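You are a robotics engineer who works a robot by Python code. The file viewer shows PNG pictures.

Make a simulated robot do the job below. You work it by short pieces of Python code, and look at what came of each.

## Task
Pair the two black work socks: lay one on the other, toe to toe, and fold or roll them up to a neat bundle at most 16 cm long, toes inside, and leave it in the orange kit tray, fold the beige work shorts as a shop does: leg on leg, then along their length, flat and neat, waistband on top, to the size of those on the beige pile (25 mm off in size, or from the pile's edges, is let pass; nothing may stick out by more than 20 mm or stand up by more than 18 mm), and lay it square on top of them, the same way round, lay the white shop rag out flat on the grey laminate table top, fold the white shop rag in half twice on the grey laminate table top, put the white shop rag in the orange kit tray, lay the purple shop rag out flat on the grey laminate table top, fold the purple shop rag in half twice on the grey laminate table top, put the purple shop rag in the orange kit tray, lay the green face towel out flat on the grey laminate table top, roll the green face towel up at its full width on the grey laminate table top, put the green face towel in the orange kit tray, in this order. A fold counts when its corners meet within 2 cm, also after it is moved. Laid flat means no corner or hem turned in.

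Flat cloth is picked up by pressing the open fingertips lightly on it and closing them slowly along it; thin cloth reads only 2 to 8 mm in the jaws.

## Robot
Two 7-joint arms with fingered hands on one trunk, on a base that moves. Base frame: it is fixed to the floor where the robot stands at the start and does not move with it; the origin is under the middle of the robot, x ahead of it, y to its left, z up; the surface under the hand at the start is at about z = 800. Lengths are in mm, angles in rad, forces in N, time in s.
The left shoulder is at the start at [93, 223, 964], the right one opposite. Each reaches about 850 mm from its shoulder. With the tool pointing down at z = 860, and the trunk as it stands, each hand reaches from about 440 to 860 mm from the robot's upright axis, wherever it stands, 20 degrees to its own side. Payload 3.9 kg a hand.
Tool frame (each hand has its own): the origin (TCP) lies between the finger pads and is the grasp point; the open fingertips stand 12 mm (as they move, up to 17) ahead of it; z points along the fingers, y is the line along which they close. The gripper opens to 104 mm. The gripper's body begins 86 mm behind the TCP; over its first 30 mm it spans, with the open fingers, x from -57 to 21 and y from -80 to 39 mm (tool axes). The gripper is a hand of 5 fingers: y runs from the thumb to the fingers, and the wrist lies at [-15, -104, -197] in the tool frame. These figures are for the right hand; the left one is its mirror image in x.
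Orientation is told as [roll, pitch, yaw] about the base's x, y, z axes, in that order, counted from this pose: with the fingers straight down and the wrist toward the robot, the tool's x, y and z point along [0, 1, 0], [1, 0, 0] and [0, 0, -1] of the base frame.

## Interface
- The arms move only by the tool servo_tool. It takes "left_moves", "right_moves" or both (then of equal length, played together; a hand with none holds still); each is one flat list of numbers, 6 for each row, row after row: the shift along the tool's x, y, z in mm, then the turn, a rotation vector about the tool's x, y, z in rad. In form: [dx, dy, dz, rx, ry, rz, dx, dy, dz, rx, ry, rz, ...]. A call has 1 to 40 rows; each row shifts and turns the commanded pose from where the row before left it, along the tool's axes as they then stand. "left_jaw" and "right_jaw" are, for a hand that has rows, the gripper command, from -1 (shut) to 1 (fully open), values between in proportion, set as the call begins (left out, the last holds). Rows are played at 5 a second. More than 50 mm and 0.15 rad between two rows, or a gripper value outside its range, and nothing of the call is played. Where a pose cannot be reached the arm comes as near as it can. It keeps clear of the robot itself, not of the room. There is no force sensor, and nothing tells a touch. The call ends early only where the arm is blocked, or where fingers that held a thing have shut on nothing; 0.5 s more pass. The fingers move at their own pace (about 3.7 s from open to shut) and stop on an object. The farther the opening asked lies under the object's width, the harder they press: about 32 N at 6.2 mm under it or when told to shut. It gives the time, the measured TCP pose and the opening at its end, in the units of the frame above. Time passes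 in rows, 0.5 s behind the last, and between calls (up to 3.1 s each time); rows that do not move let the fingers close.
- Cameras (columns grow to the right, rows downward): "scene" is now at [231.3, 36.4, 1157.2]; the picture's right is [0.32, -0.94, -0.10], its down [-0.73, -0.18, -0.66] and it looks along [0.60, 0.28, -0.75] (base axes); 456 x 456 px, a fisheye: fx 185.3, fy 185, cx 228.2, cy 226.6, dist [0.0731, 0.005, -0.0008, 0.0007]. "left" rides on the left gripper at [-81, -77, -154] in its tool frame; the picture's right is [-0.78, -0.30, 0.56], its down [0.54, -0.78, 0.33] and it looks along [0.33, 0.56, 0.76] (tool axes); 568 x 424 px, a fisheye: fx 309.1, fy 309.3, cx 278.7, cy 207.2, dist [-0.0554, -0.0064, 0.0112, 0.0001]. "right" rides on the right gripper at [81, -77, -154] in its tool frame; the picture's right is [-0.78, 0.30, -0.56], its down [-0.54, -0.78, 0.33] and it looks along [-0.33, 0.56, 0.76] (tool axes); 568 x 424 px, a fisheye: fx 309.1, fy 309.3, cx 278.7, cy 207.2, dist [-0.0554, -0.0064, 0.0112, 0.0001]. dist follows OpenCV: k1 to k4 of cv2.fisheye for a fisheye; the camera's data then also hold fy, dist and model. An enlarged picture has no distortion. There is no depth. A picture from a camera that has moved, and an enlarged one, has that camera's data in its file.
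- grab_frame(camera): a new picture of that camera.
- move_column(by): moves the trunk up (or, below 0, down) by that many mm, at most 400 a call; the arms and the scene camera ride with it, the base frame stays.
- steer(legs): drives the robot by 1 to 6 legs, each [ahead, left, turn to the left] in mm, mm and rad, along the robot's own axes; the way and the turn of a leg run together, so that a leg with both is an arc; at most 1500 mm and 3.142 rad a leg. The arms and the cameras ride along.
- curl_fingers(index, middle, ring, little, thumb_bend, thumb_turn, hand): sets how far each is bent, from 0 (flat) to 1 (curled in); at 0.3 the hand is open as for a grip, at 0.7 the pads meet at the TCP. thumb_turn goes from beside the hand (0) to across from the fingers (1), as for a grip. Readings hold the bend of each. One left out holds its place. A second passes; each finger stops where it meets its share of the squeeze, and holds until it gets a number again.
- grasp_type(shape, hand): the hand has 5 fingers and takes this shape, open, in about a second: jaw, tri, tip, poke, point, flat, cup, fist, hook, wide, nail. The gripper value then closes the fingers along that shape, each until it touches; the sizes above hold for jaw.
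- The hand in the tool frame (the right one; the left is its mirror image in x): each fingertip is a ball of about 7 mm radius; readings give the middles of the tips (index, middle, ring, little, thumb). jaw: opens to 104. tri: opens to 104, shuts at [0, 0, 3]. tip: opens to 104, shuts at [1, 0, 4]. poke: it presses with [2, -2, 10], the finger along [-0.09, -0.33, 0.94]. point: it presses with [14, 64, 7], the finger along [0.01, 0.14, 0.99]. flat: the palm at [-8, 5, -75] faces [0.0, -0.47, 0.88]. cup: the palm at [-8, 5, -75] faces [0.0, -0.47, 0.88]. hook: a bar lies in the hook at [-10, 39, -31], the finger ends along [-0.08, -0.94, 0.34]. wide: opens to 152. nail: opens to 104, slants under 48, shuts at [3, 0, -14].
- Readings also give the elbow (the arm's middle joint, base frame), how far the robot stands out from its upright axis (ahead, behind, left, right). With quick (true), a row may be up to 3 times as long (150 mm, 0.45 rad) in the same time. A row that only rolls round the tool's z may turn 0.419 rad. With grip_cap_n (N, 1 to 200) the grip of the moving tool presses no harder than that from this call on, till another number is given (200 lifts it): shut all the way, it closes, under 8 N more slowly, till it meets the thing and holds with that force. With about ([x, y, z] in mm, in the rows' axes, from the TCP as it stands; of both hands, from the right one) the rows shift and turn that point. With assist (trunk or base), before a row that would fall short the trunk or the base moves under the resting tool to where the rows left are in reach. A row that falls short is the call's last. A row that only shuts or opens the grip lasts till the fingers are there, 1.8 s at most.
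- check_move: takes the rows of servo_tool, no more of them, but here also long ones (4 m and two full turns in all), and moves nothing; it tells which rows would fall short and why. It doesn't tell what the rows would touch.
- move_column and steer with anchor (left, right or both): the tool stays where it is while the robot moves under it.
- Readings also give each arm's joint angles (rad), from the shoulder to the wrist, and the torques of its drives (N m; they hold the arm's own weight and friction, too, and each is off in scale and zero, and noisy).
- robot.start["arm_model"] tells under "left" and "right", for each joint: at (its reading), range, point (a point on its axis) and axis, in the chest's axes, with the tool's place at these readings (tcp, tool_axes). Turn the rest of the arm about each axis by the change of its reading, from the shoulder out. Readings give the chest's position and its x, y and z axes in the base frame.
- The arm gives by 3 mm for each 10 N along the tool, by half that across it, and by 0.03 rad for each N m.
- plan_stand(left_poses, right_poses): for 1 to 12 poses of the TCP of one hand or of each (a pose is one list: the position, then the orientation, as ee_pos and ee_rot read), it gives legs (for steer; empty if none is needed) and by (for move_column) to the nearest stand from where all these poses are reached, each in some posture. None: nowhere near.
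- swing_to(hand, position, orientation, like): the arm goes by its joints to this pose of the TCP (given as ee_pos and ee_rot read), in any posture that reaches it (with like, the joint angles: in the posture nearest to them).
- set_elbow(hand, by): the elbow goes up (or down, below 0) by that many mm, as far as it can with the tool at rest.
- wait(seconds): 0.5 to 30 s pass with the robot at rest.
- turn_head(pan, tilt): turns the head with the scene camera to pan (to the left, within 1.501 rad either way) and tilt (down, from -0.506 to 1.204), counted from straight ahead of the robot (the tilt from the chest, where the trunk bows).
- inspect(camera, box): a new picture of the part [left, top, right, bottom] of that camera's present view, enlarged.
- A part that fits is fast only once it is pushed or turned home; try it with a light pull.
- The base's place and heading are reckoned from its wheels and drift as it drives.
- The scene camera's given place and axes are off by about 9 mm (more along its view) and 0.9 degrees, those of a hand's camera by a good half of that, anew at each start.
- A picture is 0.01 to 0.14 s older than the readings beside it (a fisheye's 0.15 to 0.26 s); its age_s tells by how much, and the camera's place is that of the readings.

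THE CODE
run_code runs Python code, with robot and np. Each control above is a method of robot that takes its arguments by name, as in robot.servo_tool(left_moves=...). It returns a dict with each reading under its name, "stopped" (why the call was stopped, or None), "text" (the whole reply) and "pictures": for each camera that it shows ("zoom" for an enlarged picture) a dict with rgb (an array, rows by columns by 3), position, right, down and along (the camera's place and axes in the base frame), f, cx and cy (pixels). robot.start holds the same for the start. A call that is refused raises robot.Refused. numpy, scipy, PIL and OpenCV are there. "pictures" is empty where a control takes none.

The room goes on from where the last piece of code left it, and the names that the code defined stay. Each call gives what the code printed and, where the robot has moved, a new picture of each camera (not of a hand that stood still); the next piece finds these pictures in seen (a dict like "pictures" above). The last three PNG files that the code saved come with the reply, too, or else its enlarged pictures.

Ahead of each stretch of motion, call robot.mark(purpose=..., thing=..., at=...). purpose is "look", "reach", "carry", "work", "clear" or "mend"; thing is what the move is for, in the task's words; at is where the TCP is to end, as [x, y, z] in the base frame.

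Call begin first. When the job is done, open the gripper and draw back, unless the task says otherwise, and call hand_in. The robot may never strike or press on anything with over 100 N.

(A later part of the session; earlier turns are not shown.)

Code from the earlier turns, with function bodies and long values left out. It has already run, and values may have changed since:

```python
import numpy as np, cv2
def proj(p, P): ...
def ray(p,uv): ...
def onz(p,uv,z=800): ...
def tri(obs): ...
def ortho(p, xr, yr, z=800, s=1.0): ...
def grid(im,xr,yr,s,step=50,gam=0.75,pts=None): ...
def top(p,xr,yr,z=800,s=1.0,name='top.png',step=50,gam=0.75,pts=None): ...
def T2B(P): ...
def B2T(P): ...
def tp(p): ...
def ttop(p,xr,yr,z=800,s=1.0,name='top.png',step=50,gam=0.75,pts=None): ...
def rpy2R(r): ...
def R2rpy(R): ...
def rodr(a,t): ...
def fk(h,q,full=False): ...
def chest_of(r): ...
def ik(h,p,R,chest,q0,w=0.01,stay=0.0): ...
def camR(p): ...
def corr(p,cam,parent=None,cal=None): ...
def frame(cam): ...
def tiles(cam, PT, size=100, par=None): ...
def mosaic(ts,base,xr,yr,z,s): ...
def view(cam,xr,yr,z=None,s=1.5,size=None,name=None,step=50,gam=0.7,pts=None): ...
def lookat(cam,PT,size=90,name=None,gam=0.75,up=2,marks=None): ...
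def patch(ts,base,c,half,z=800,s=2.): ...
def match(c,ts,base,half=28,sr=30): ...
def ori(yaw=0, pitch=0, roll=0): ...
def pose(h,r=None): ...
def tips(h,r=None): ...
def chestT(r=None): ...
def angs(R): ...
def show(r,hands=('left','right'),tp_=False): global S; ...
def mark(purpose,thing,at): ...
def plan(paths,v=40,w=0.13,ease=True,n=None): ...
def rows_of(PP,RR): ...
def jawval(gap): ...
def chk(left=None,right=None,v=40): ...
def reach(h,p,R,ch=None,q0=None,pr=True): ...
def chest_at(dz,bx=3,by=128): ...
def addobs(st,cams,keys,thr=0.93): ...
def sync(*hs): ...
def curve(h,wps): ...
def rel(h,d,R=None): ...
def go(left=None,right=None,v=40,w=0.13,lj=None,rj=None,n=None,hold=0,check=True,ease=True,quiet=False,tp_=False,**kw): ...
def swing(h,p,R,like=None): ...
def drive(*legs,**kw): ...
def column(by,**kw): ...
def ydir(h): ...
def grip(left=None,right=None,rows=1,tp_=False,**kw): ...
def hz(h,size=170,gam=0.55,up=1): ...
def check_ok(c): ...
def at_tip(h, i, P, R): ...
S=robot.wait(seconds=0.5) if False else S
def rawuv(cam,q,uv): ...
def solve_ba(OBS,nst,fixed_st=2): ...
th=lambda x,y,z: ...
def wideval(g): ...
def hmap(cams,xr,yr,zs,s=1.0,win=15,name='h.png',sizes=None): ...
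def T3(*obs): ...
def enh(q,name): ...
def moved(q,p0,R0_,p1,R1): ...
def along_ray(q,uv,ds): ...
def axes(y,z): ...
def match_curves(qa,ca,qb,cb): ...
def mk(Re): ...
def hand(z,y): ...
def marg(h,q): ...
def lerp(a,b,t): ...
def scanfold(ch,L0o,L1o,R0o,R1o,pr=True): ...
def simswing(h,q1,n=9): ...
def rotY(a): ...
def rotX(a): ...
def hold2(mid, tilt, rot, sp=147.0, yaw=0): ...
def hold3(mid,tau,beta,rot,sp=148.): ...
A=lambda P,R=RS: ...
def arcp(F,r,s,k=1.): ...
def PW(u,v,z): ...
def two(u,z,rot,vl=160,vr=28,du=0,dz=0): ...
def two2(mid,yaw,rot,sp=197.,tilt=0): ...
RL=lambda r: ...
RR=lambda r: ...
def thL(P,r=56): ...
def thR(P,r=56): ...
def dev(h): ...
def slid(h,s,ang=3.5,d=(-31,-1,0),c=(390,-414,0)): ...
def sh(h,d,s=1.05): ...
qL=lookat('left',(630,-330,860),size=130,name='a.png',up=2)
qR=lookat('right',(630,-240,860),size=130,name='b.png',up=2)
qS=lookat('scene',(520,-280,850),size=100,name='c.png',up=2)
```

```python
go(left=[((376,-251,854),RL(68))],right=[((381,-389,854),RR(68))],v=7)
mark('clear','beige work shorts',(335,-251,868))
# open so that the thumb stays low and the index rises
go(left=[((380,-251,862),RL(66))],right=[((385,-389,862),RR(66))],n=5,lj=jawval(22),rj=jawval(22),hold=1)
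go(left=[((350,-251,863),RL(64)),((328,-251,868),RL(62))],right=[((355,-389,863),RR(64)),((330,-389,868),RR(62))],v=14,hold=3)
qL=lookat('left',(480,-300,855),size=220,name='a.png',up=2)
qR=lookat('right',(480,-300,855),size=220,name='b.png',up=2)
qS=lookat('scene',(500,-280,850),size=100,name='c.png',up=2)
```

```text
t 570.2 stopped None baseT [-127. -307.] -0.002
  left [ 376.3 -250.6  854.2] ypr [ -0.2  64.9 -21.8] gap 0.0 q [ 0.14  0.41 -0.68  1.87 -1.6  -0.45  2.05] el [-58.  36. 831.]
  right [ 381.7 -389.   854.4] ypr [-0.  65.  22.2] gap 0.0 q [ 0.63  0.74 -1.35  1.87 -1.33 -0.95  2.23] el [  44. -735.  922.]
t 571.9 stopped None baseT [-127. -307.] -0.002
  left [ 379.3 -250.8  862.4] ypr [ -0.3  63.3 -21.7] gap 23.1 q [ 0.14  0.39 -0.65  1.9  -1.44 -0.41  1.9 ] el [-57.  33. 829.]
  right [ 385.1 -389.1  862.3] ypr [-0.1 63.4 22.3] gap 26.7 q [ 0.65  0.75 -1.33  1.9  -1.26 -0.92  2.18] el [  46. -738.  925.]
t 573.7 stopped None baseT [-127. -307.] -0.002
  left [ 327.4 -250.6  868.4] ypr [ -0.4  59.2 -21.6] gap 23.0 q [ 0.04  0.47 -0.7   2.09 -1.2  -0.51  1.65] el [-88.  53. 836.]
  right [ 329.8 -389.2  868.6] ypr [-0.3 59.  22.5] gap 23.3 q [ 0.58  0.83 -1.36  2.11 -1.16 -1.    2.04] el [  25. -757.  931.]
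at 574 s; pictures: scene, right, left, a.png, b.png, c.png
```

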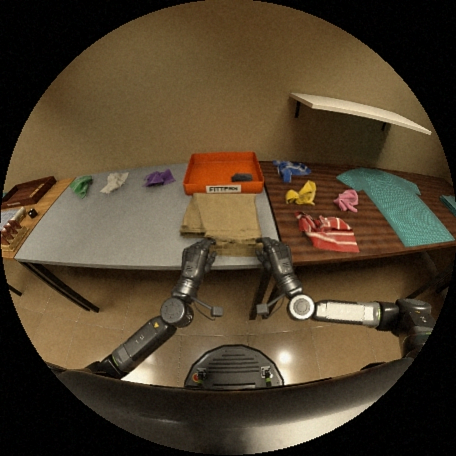

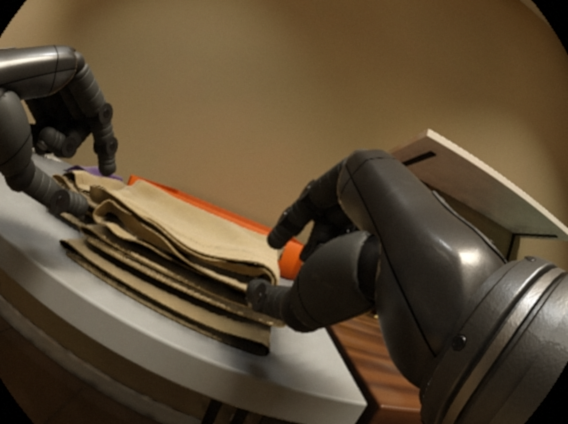

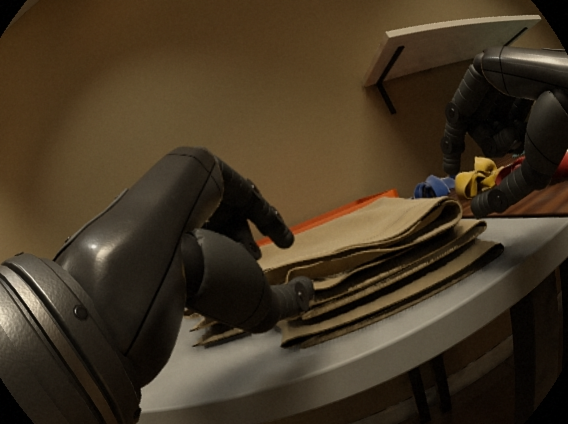

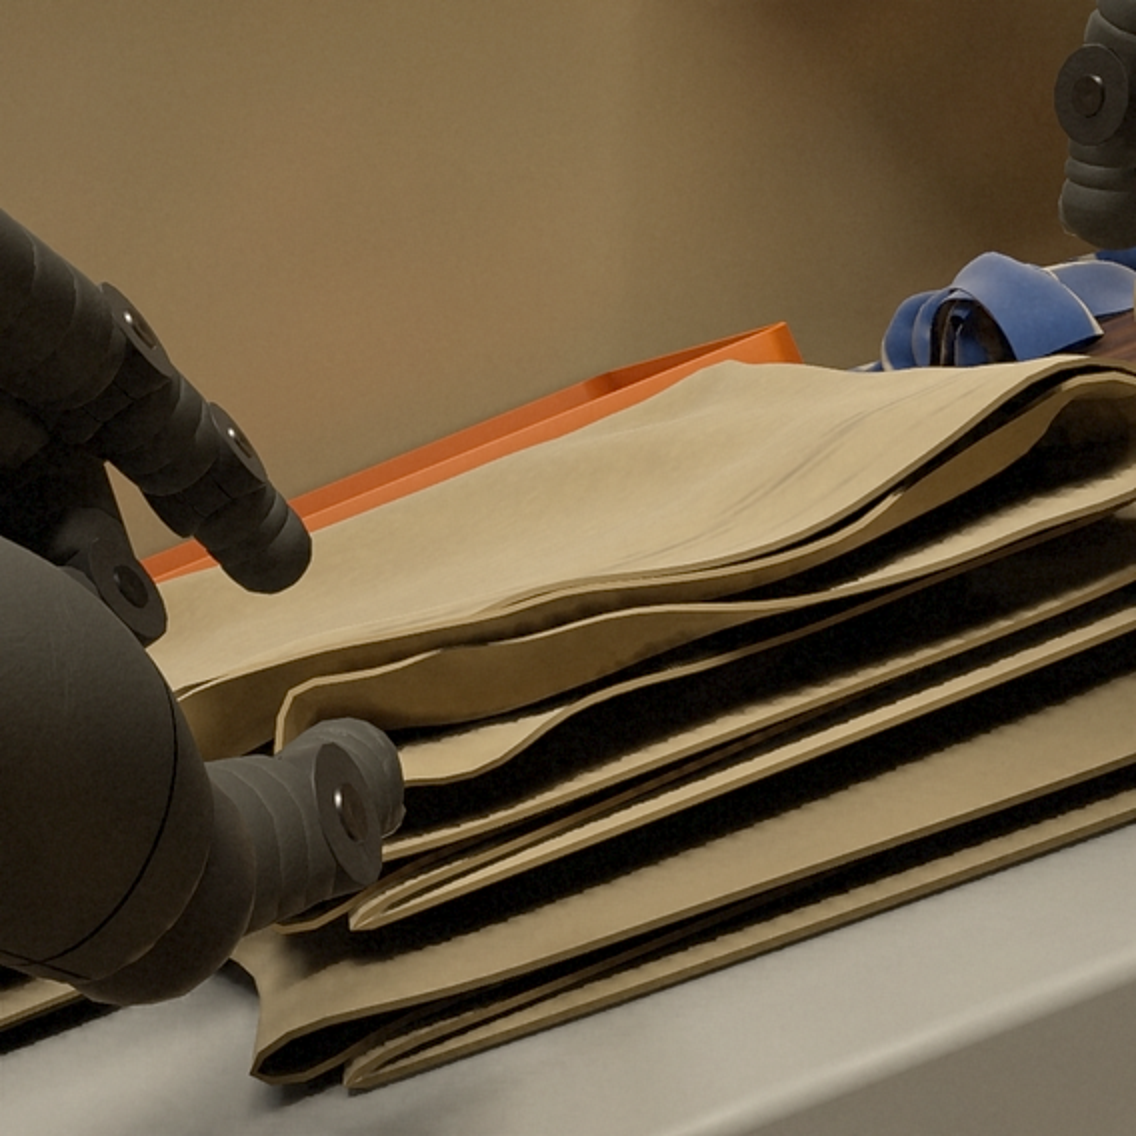

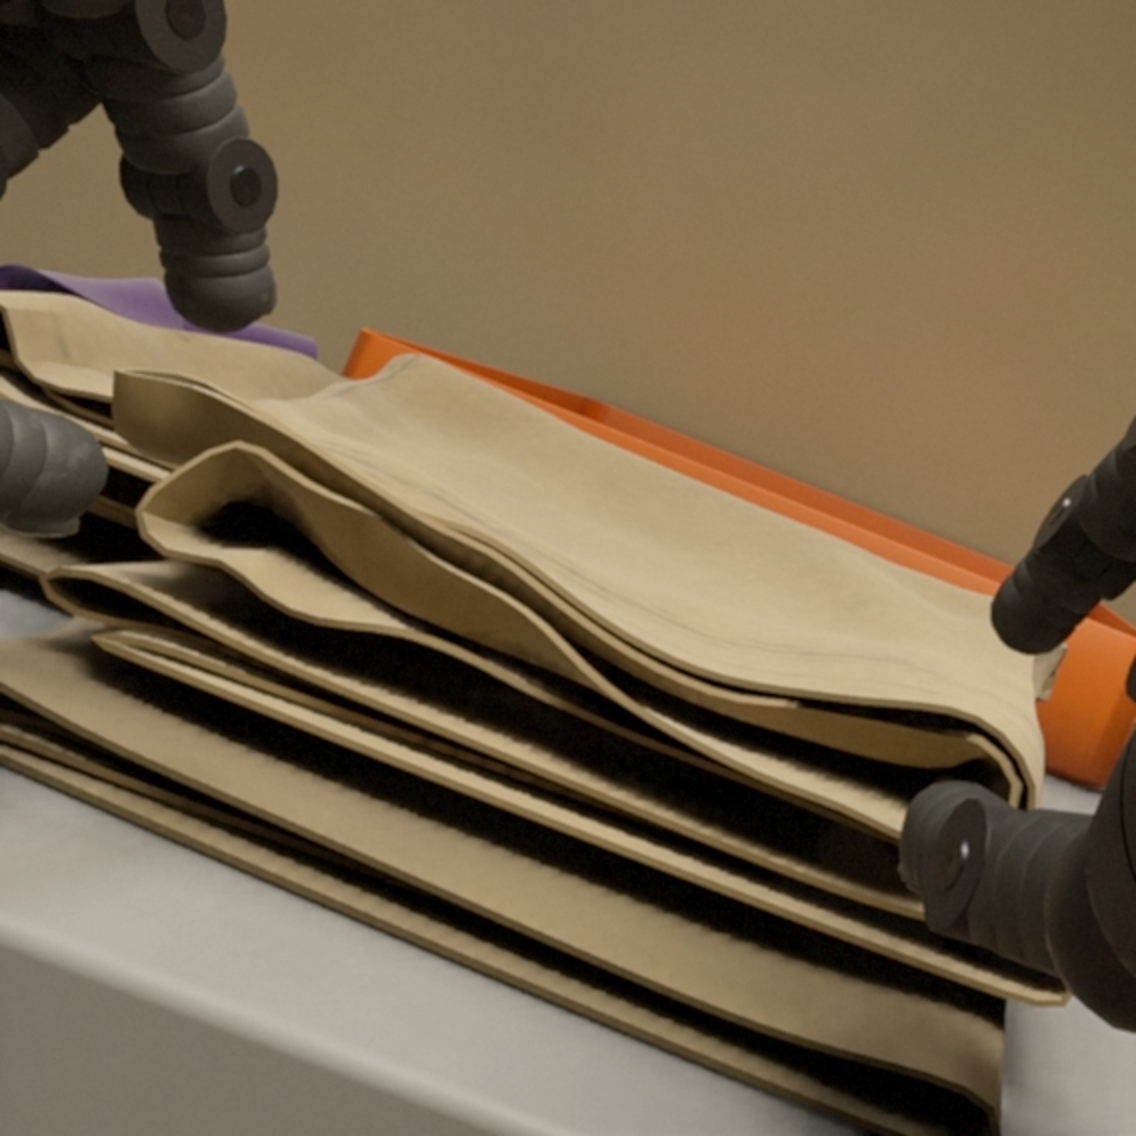

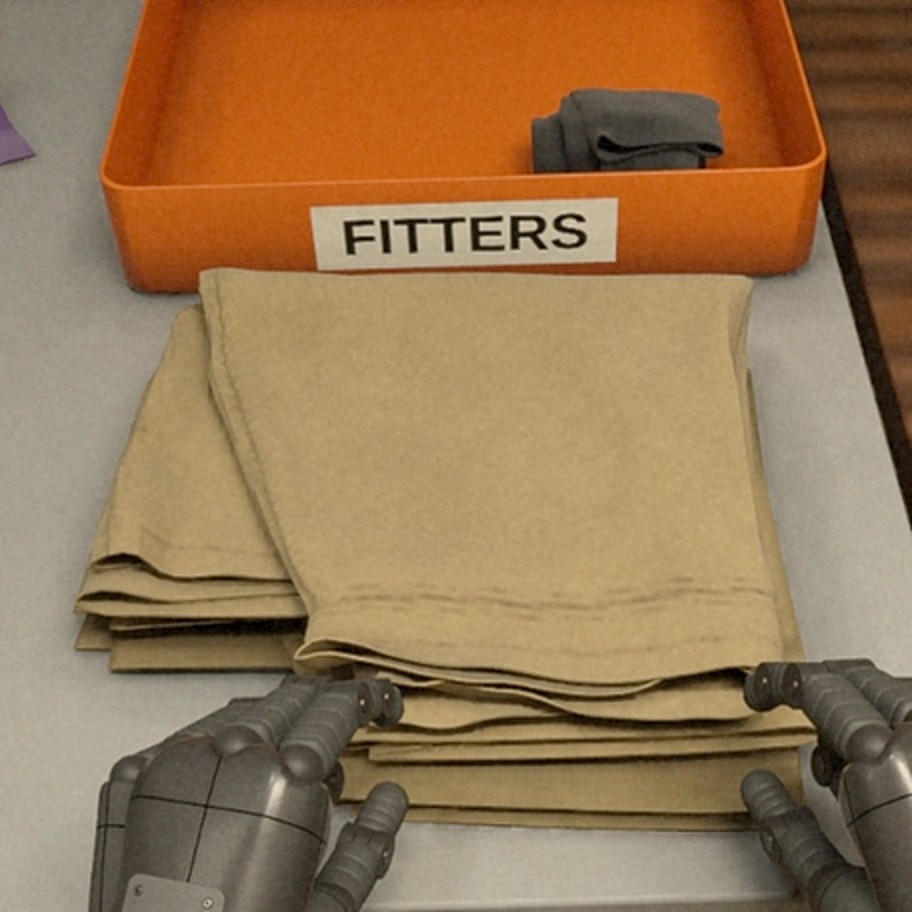

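```python
print('crease L',T3((qR,(405,356)),(qS,(210,270))))
print('crease R',T3((qL,(728,361)),(qS,(745,279))))
print('top corner',T3((qR,(116,373)),(qS,(296,657))))
print('layer1 mid',T3((qL,(650,568)),(qS,(560,680))))
print('layer1 R',T3((qL,(1085,358)),(qS,(745,668))))
print('layer4',T3((qL,(460,780)),(qS,(440,728))))
print('layer3 R',T3((qL,(960,548)),(qS,(680,719))))
print('pile edge',T3((qL,(560,802)),(qS,(470,740))), T3((qR,(860,892)),(qS,(700,738))))
print('pile R corner',T3((qR,(1060,1000)),(qS,(815,738))))
v3=view('scene',(300,720),(-470,-60),z=848,s=2,name='c.png')
print(S['left_joint angles'],S['right_joint angles'])
```

```text
[ 617.5 -155.1  870.5] [1.3 1.3]
crease L [ 617.47 -155.13  870.5 ]
[ 607.4 -410.4  867.3] [1.9 1.9]
crease R [ 607.41 -410.39  867.29]
[ 384.6 -214.   858.4] [0.1 0.1]
top corner [ 384.56 -214.02  858.42]
[ 376.3 -312.6  852.4] [3.2 3.2]
layer1 mid [ 376.28 -312.6   852.39]
[ 371.8 -387.3  859.7] [1.9 1.9]
layer1 R [ 371.84 -387.31  859.74]
[ 368.1 -266.8  833.4] [1.9 1.9]
layer4 [ 368.1  -266.78  833.38]
[ 368.4 -359.4  837.4] [3. 3.]
layer3 R [ 368.41 -359.4   837.41]
[ 369.2 -279.5  823.7] [0.5 0.5]
[ 368.9 -375.2  823. ] [4.3 4.3]
pile edge [ 369.2  -279.54  823.67] [ 368.89 -375.19  823.03]
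[ 370.4 -418.5  818.3] [1.3 1.3]
pile R corner [ 370.44 -418.45  818.33]
[0.04, 0.468, -0.695, 2.093, -1.201, -0.51, 1.648] [0.585, 0.827, -1.358, 2.107, -1.161, -0.998, 2.04]
at 574 s; pictures: c.png
```

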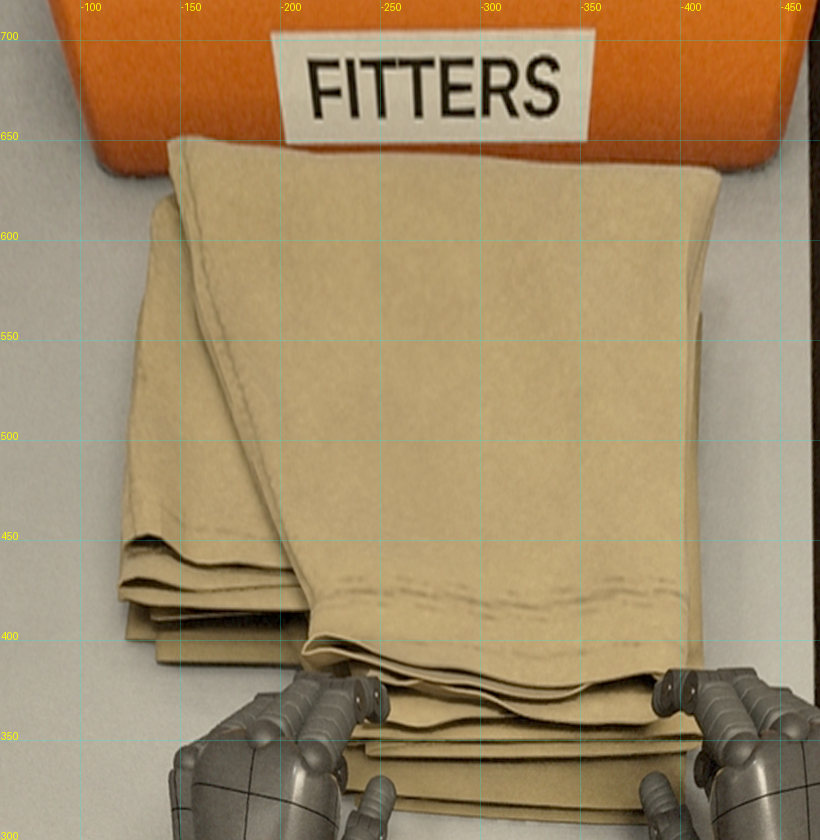

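```python
mark('reach','beige work shorts',(470,-170,900))
go(left=[((335,-240,905),RL(52)),((400,-200,925),ori(-15,30,-10)),((470,-170,915),ori(-25,20,0))],
   right=[((338,-398,905),RR(52)),((400,-402,925),ori(15,30,10)),((470,-405,915),ori(25,20,0))],v=38)
for h in ('left','right'):
    S=robot.grasp_type(shape='flat',hand=h)
for h in ('left','right'): print(S[h+'_fingertips'],S[h+'_bend'],S[h+'_finger_gap']); print(np.round(tips(h),1))
qS=lookat('scene',(500,-280,900),size=130,name='c.png',up=2)
```

```text
t 576.4 stopped None baseT [-127. -307.] -0.002
  left [ 470.5 -168.6  915.7] ypr [-25.   19.9  -0.1] gap 23.0 q [ 1.07  0.76 -1.01  1.8   0.73 -0.9   0.56] el [ 121.  131. 1009.]
  right [ 470.4 -404.   914.1] ypr [25.  20.   0.3] gap 23.2 q [ 1.44  0.75 -1.51  1.78  0.66 -0.76  0.94] el [ 153. -738. 1083.]
[[-12.4, 95.8, -25.7], [11.0, 106.2, -19.9], [32.9, 96.8, -24.0], [55.5, 75.0, -35.3], [-40.5, 56.1, -46.8]] [0.0, 0.0, 0.0, 0.02, 0.71, 0.0] 96.0
[[ 539.  -214.   972.1]
 [ 559.5 -197.8  970.1]
 [ 559.5 -173.6  970.7]
 [ 547.  -142.8  973.9]
 [ 486.8 -220.6  978.5]]
[[10.2, 92.1, -20.5], [-10.8, 99.5, -13.3], [-35.3, 90.5, -18.5], [-56.7, 68.1, -27.4], [44.9, 54.0, -46.0]] [0.04, 0.05, 0.06, 0.13, 0.72, 0.2] 96.0
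[[ 538.4 -361.4  965. ]
 [ 555.8 -376.4  960.7]
 [ 556.9 -402.9  962.4]
 [ 544.2 -432.5  963. ]
 [ 483.4 -348.9  976.1]]
at 578 s; pictures: scene, right, left, c.png
```

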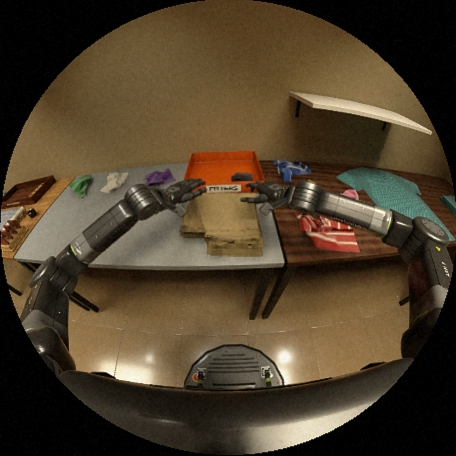

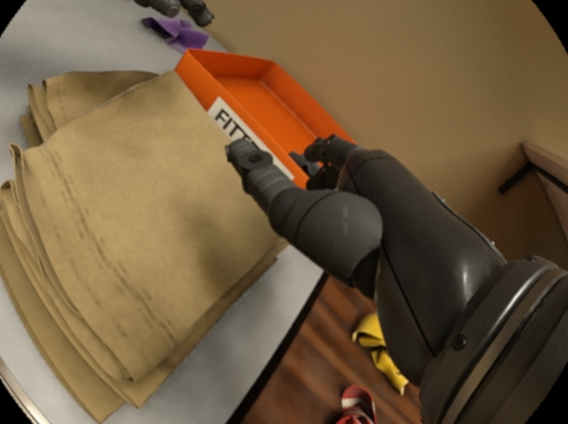

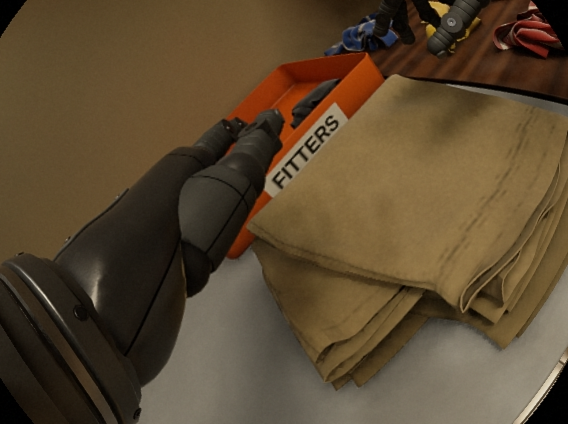

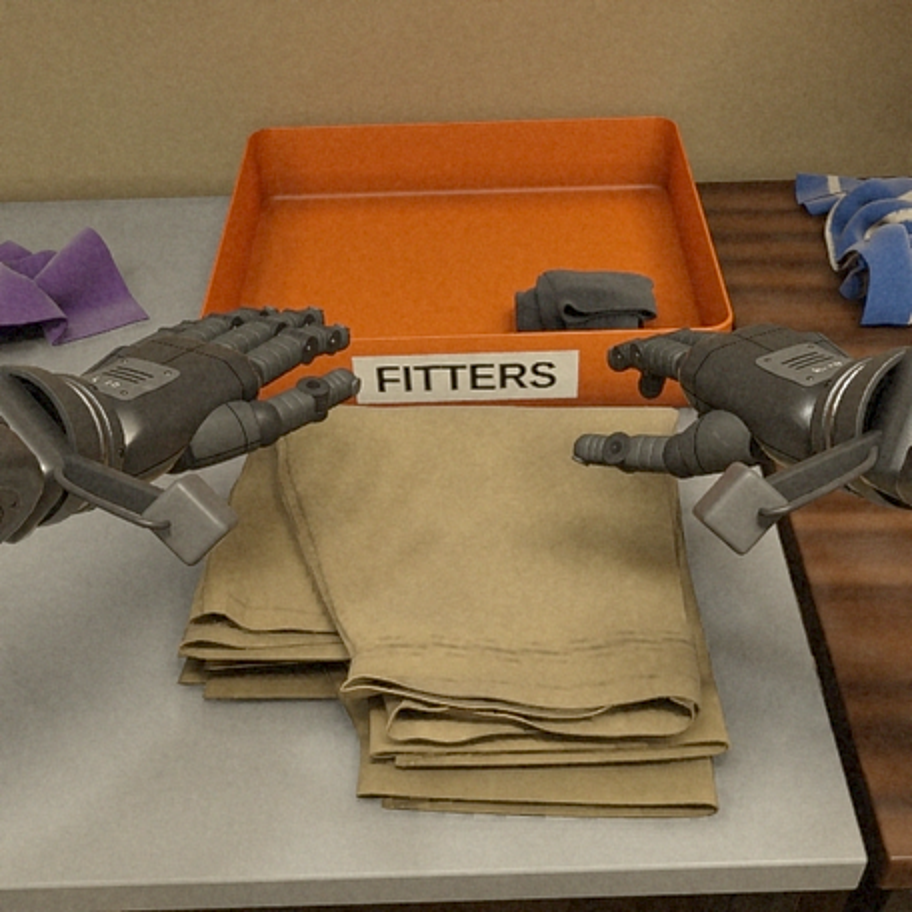

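```python
FT={'left':np.array([11.0,106.2,-19.9]),'right':np.array([-11.0,106.2,-19.9])}
def flatp(h,P,yaw,pitch=20,roll=0):
    R=ori(yaw,pitch,roll); return (np.array(P,float)-R@FT[h],R)
mark('work','beige work shorts',tuple(flatp('left',(630,-203,842),-25)[0]))
L=[flatp('left',(622,-203,905),-25),flatp('left',(630,-203,875),-25),flatp('left',(630,-203,842),-25)]
R_=[flatp('right',(622,-360,905),25),flatp('right',(628,-360,875),25),flatp('right',(628,-360,842),25)]
go(left=L,right=R_,v=20,hold=3)
for h in ('left','right'): print(dev(h)); print(np.round(tips(h),1))
qS=lookat('scene',(540,-280,850),size=100,name='a.png',up=2)
go(left=[flatp('left',(626,-203,905),-25)],right=[flatp('right',(624,-365,905),25)],v=22,hold=3)
qL=lookat('left',(600,-290,855),size=230,name='b.png',up=2)
qR=lookat('right',(600,-270,855),size=230,name='c.png',up=2)
```

```text
t 581.2 stopped None baseT [-127. -307.] -0.002
  left [ 542.7 -172.7  790.2] ypr [-24.9  20.9  -0.1] gap 96.0 q [ 0.98  0.54 -1.07  1.29  0.71 -0.54  0.36] el [140.  71. 964.]
  right [ 541.4 -388.3  790.8] ypr [25.  21.2 -0.1] gap 0.0 q [ 1.24  0.5  -1.53  1.28  0.5  -0.45  0.92] el [ 178. -669. 1019.]
    left stands off its aim by [1.7 0.9 3.2]
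    right stands off its aim by [2.3 1.1 3.8]
(array([1.7, 0.9, 3.2]), array([-0.48, -0.78,  0.03]), 96.0, array([ 558.1, -224.4,  854. ]), array([11.37,  1.95,  3.01,  3.52,  0.02, -0.24, -0.08]))
[[ 611.7 -218.2  848.4]
 [ 631.9 -201.8  848.4]
 [ 632.4 -177.6  847.6]
 [ 618.6 -147.   852. ]
 [ 558.1 -224.4  854. ]]
(array([2.3, 1.1, 3.8]), array([ 0.41, -1.13, -0.06]), 0.0, array([ 555.4, -335.8,  854.6]), array([11.2 ,  0.51,  1.3 ,  2.41,  0.34, -0.3 ,  0.16]))
[[ 609.4 -342.8  849.7]
 [ 629.  -359.7  849.6]
 [ 630.6 -383.4  850.1]
 [ 616.9 -414.2  855.8]
 [ 555.4 -335.8  854.6]]
t 583.7 stopped None baseT [-127. -307.] -0.002
  left [ 537.6 -171.9  849.7] ypr [-25.   19.9  -0.1] gap 96.0 q [ 1.07  0.6  -1.07  1.42  0.76 -0.69  0.4 ] el [146.  88. 990.]
  right [ 535.1 -393.7  849.6] ypr [25.1 20.  -0.1] gap 0.0 q [ 1.36  0.57 -1.55  1.42  0.65 -0.56  0.86] el [ 180. -690. 1055.]
at 584 s; pictures: scene, right, left, a.png, b.png, c.png
```

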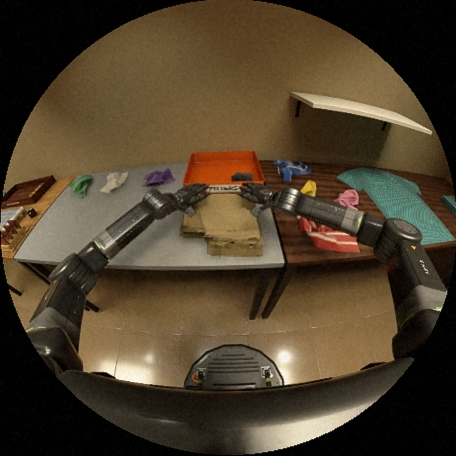

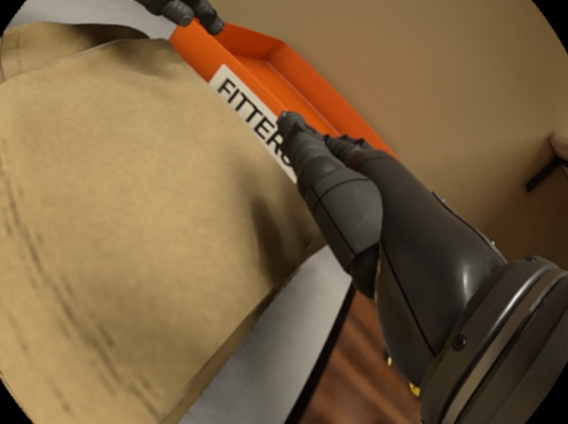

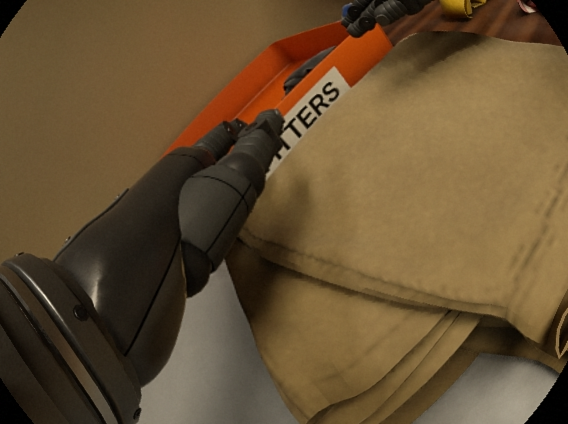

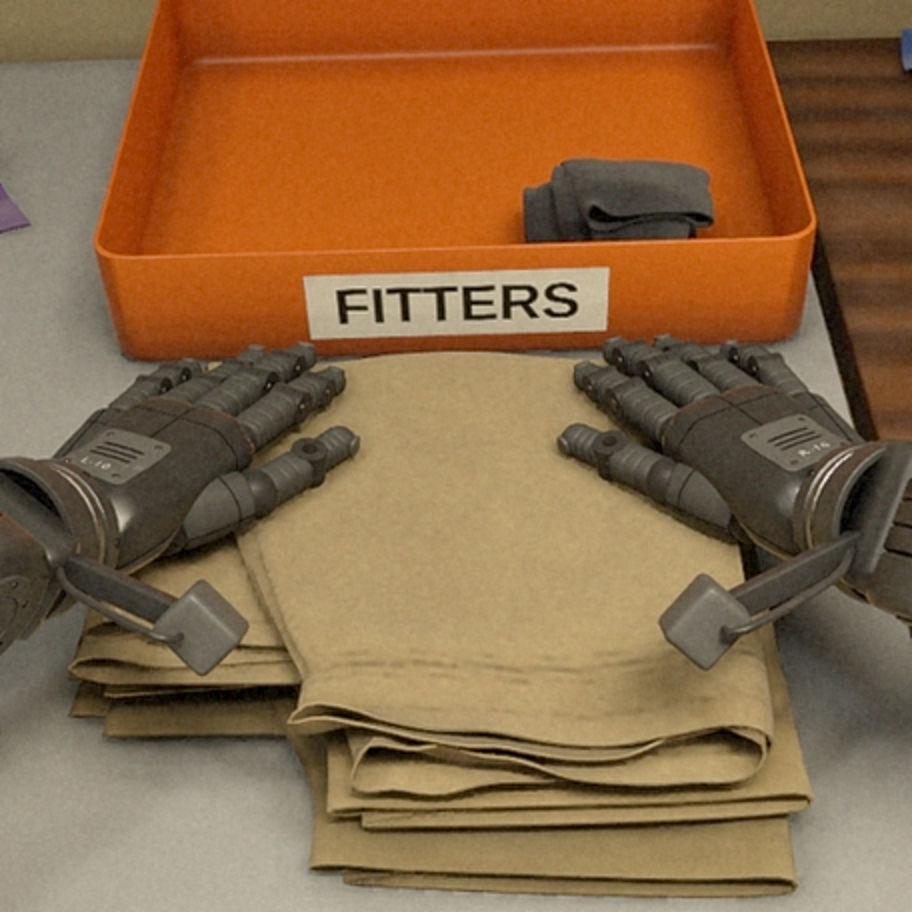

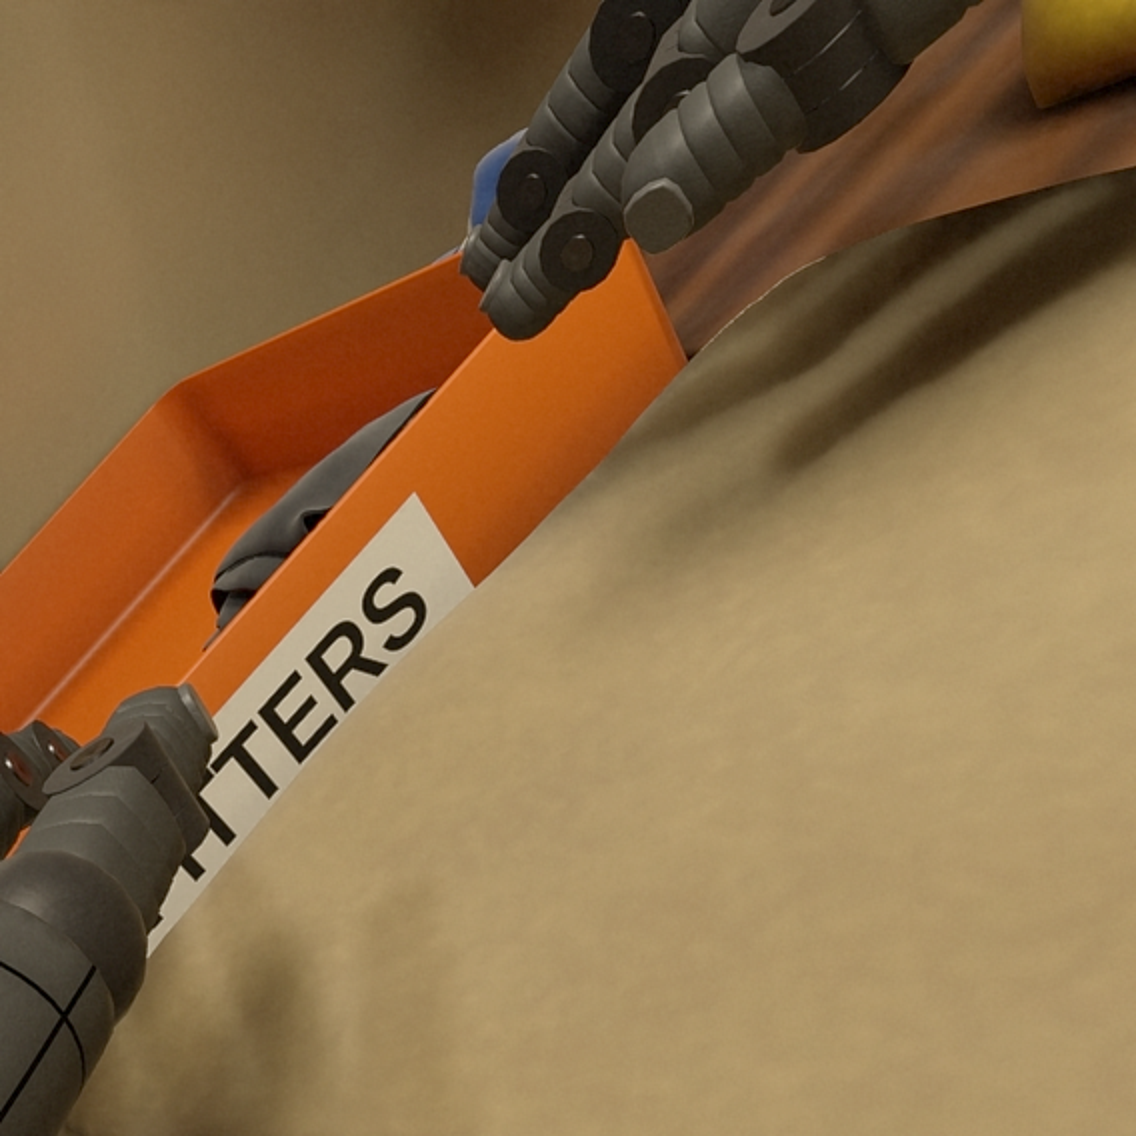

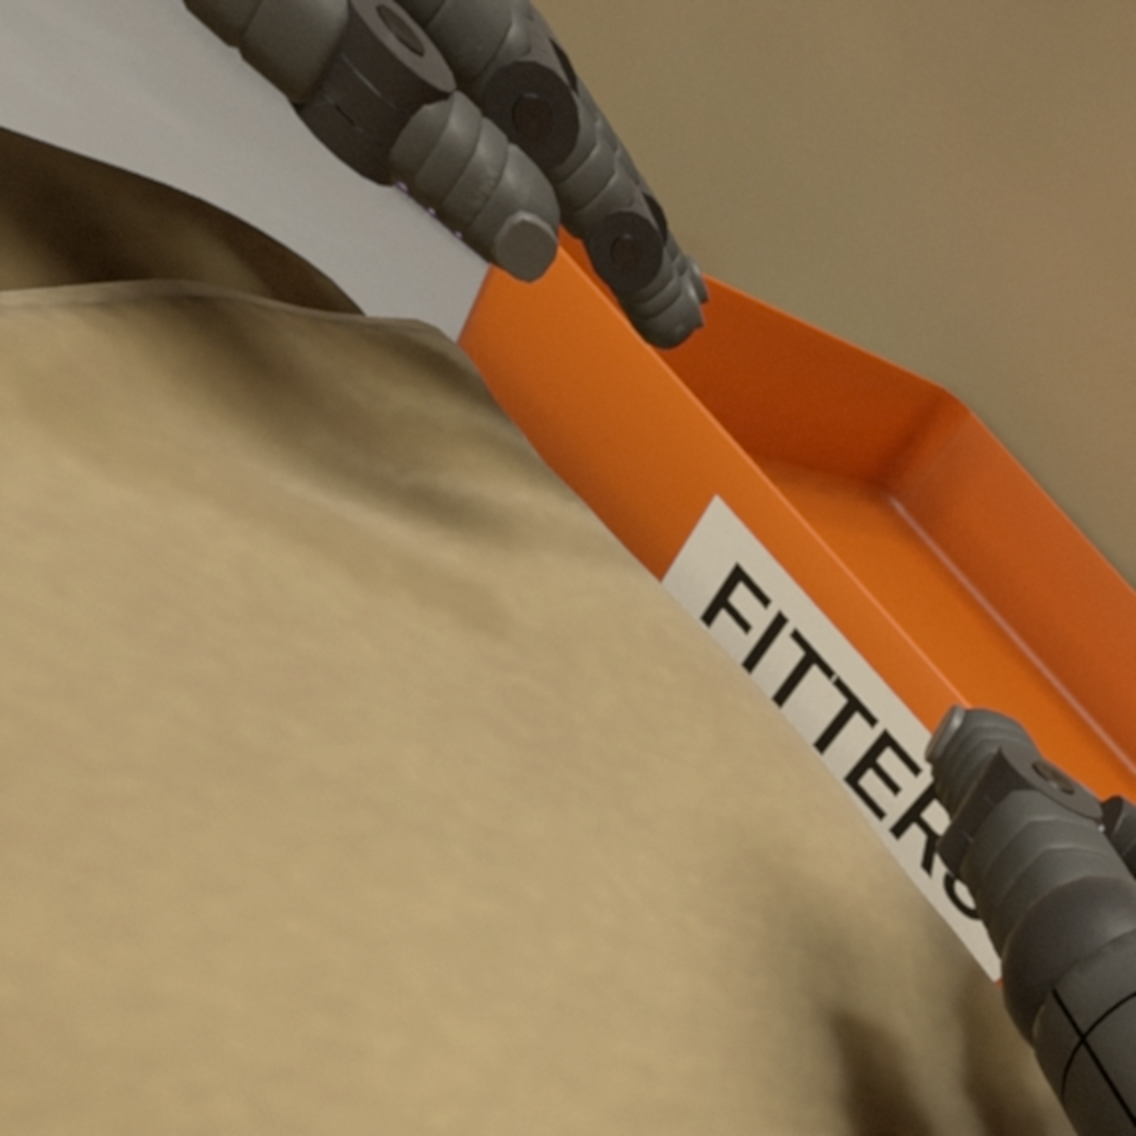

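```python
mark('work','beige work shorts',tuple(flatp('left',(628,-294,843),-25)[0]))
L=[flatp('left',(626,-270,900),-25),flatp('left',(628,-294,880),-25),flatp('left',(628,-294,843),-25)]
R_=[flatp('right',(575,-372,900),22),flatp('right',(556,-376,880),20),flatp('right',(556,-376,843),20)]
go(left=L,right=R_,v=22,hold=3)
for h in ('left','right'): print(dev(h)[:2]); print(np.round(tips(h),1))
L=[flatp('left',(622,-290,885),-25),flatp('left',(540,-250,900),-25)]
R_=[flatp('right',(548,-376,885),20),flatp('right',(470,-378,900),22)]
go(left=L,right=R_,v=26,hold=3)
qS=lookat('scene',(520,-280,850),size=100,name='a.png',up=2)
qL=lookat('left',(560,-330,855),size=260,name='b.png',up=2)
qR=lookat('right',(560,-250,855),size=260,name='c.png',up=2)
```

```text
t 586.4 stopped None baseT [-127. -307.] -0.002
  left [ 540.6 -264.8  791. ] ypr [-25.   20.8  -0. ] gap 96.0 q [ 0.99  0.35 -1.07  1.25  0.48 -0.63  0.53] el [160.  13. 951.]
  right [ 465.7 -397.4  789.7] ypr [20.2 21.1 -0. ] gap 96.0 q [ 1.12  0.65 -1.47  1.66  0.22 -0.72  1.17] el [ 141. -712.  999.]
    left stands off its aim by [ 1.6 -0.1  3. ]
(array([ 1.6, -0.1,  3. ]), array([-0.34, -0.72,  0.02]))
[[ 608.3 -309.7  848.3]
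 [ 629.7 -294.   848.1]
 [ 629.5 -270.3  847.5]
 [ 616.9 -239.3  851.9]
 [ 556.  -316.6  854.7]]
(array([0.8, 0. , 1.7]), array([ 0.37, -1.02,  0.22]))
[[ 537.5 -357.7  854.1]
 [ 556.5 -376.6  849.3]
 [ 554.1 -399.4  847.9]
 [ 538.9 -429.2  851.6]
 [ 485.9 -346.2  854.6]]
t 589.0 stopped None baseT [-127. -307.] -0.002
  left [ 451.  -219.8  845. ] ypr [-25.   19.9  -0.1] gap 96.0 q [ 0.9   0.63 -1.02  1.78  0.46 -0.88  0.67] el [116.  97. 958.]
  right [ 379.6 -402.5  844.2] ypr [22.  19.9  0.1] gap 96.0 q [ 1.16  0.83 -1.48  2.06  0.26 -0.93  1.2 ] el [ 115. -757. 1027.]
at 589 s; pictures: scene, right, left, a.png, b.png, c.png
```

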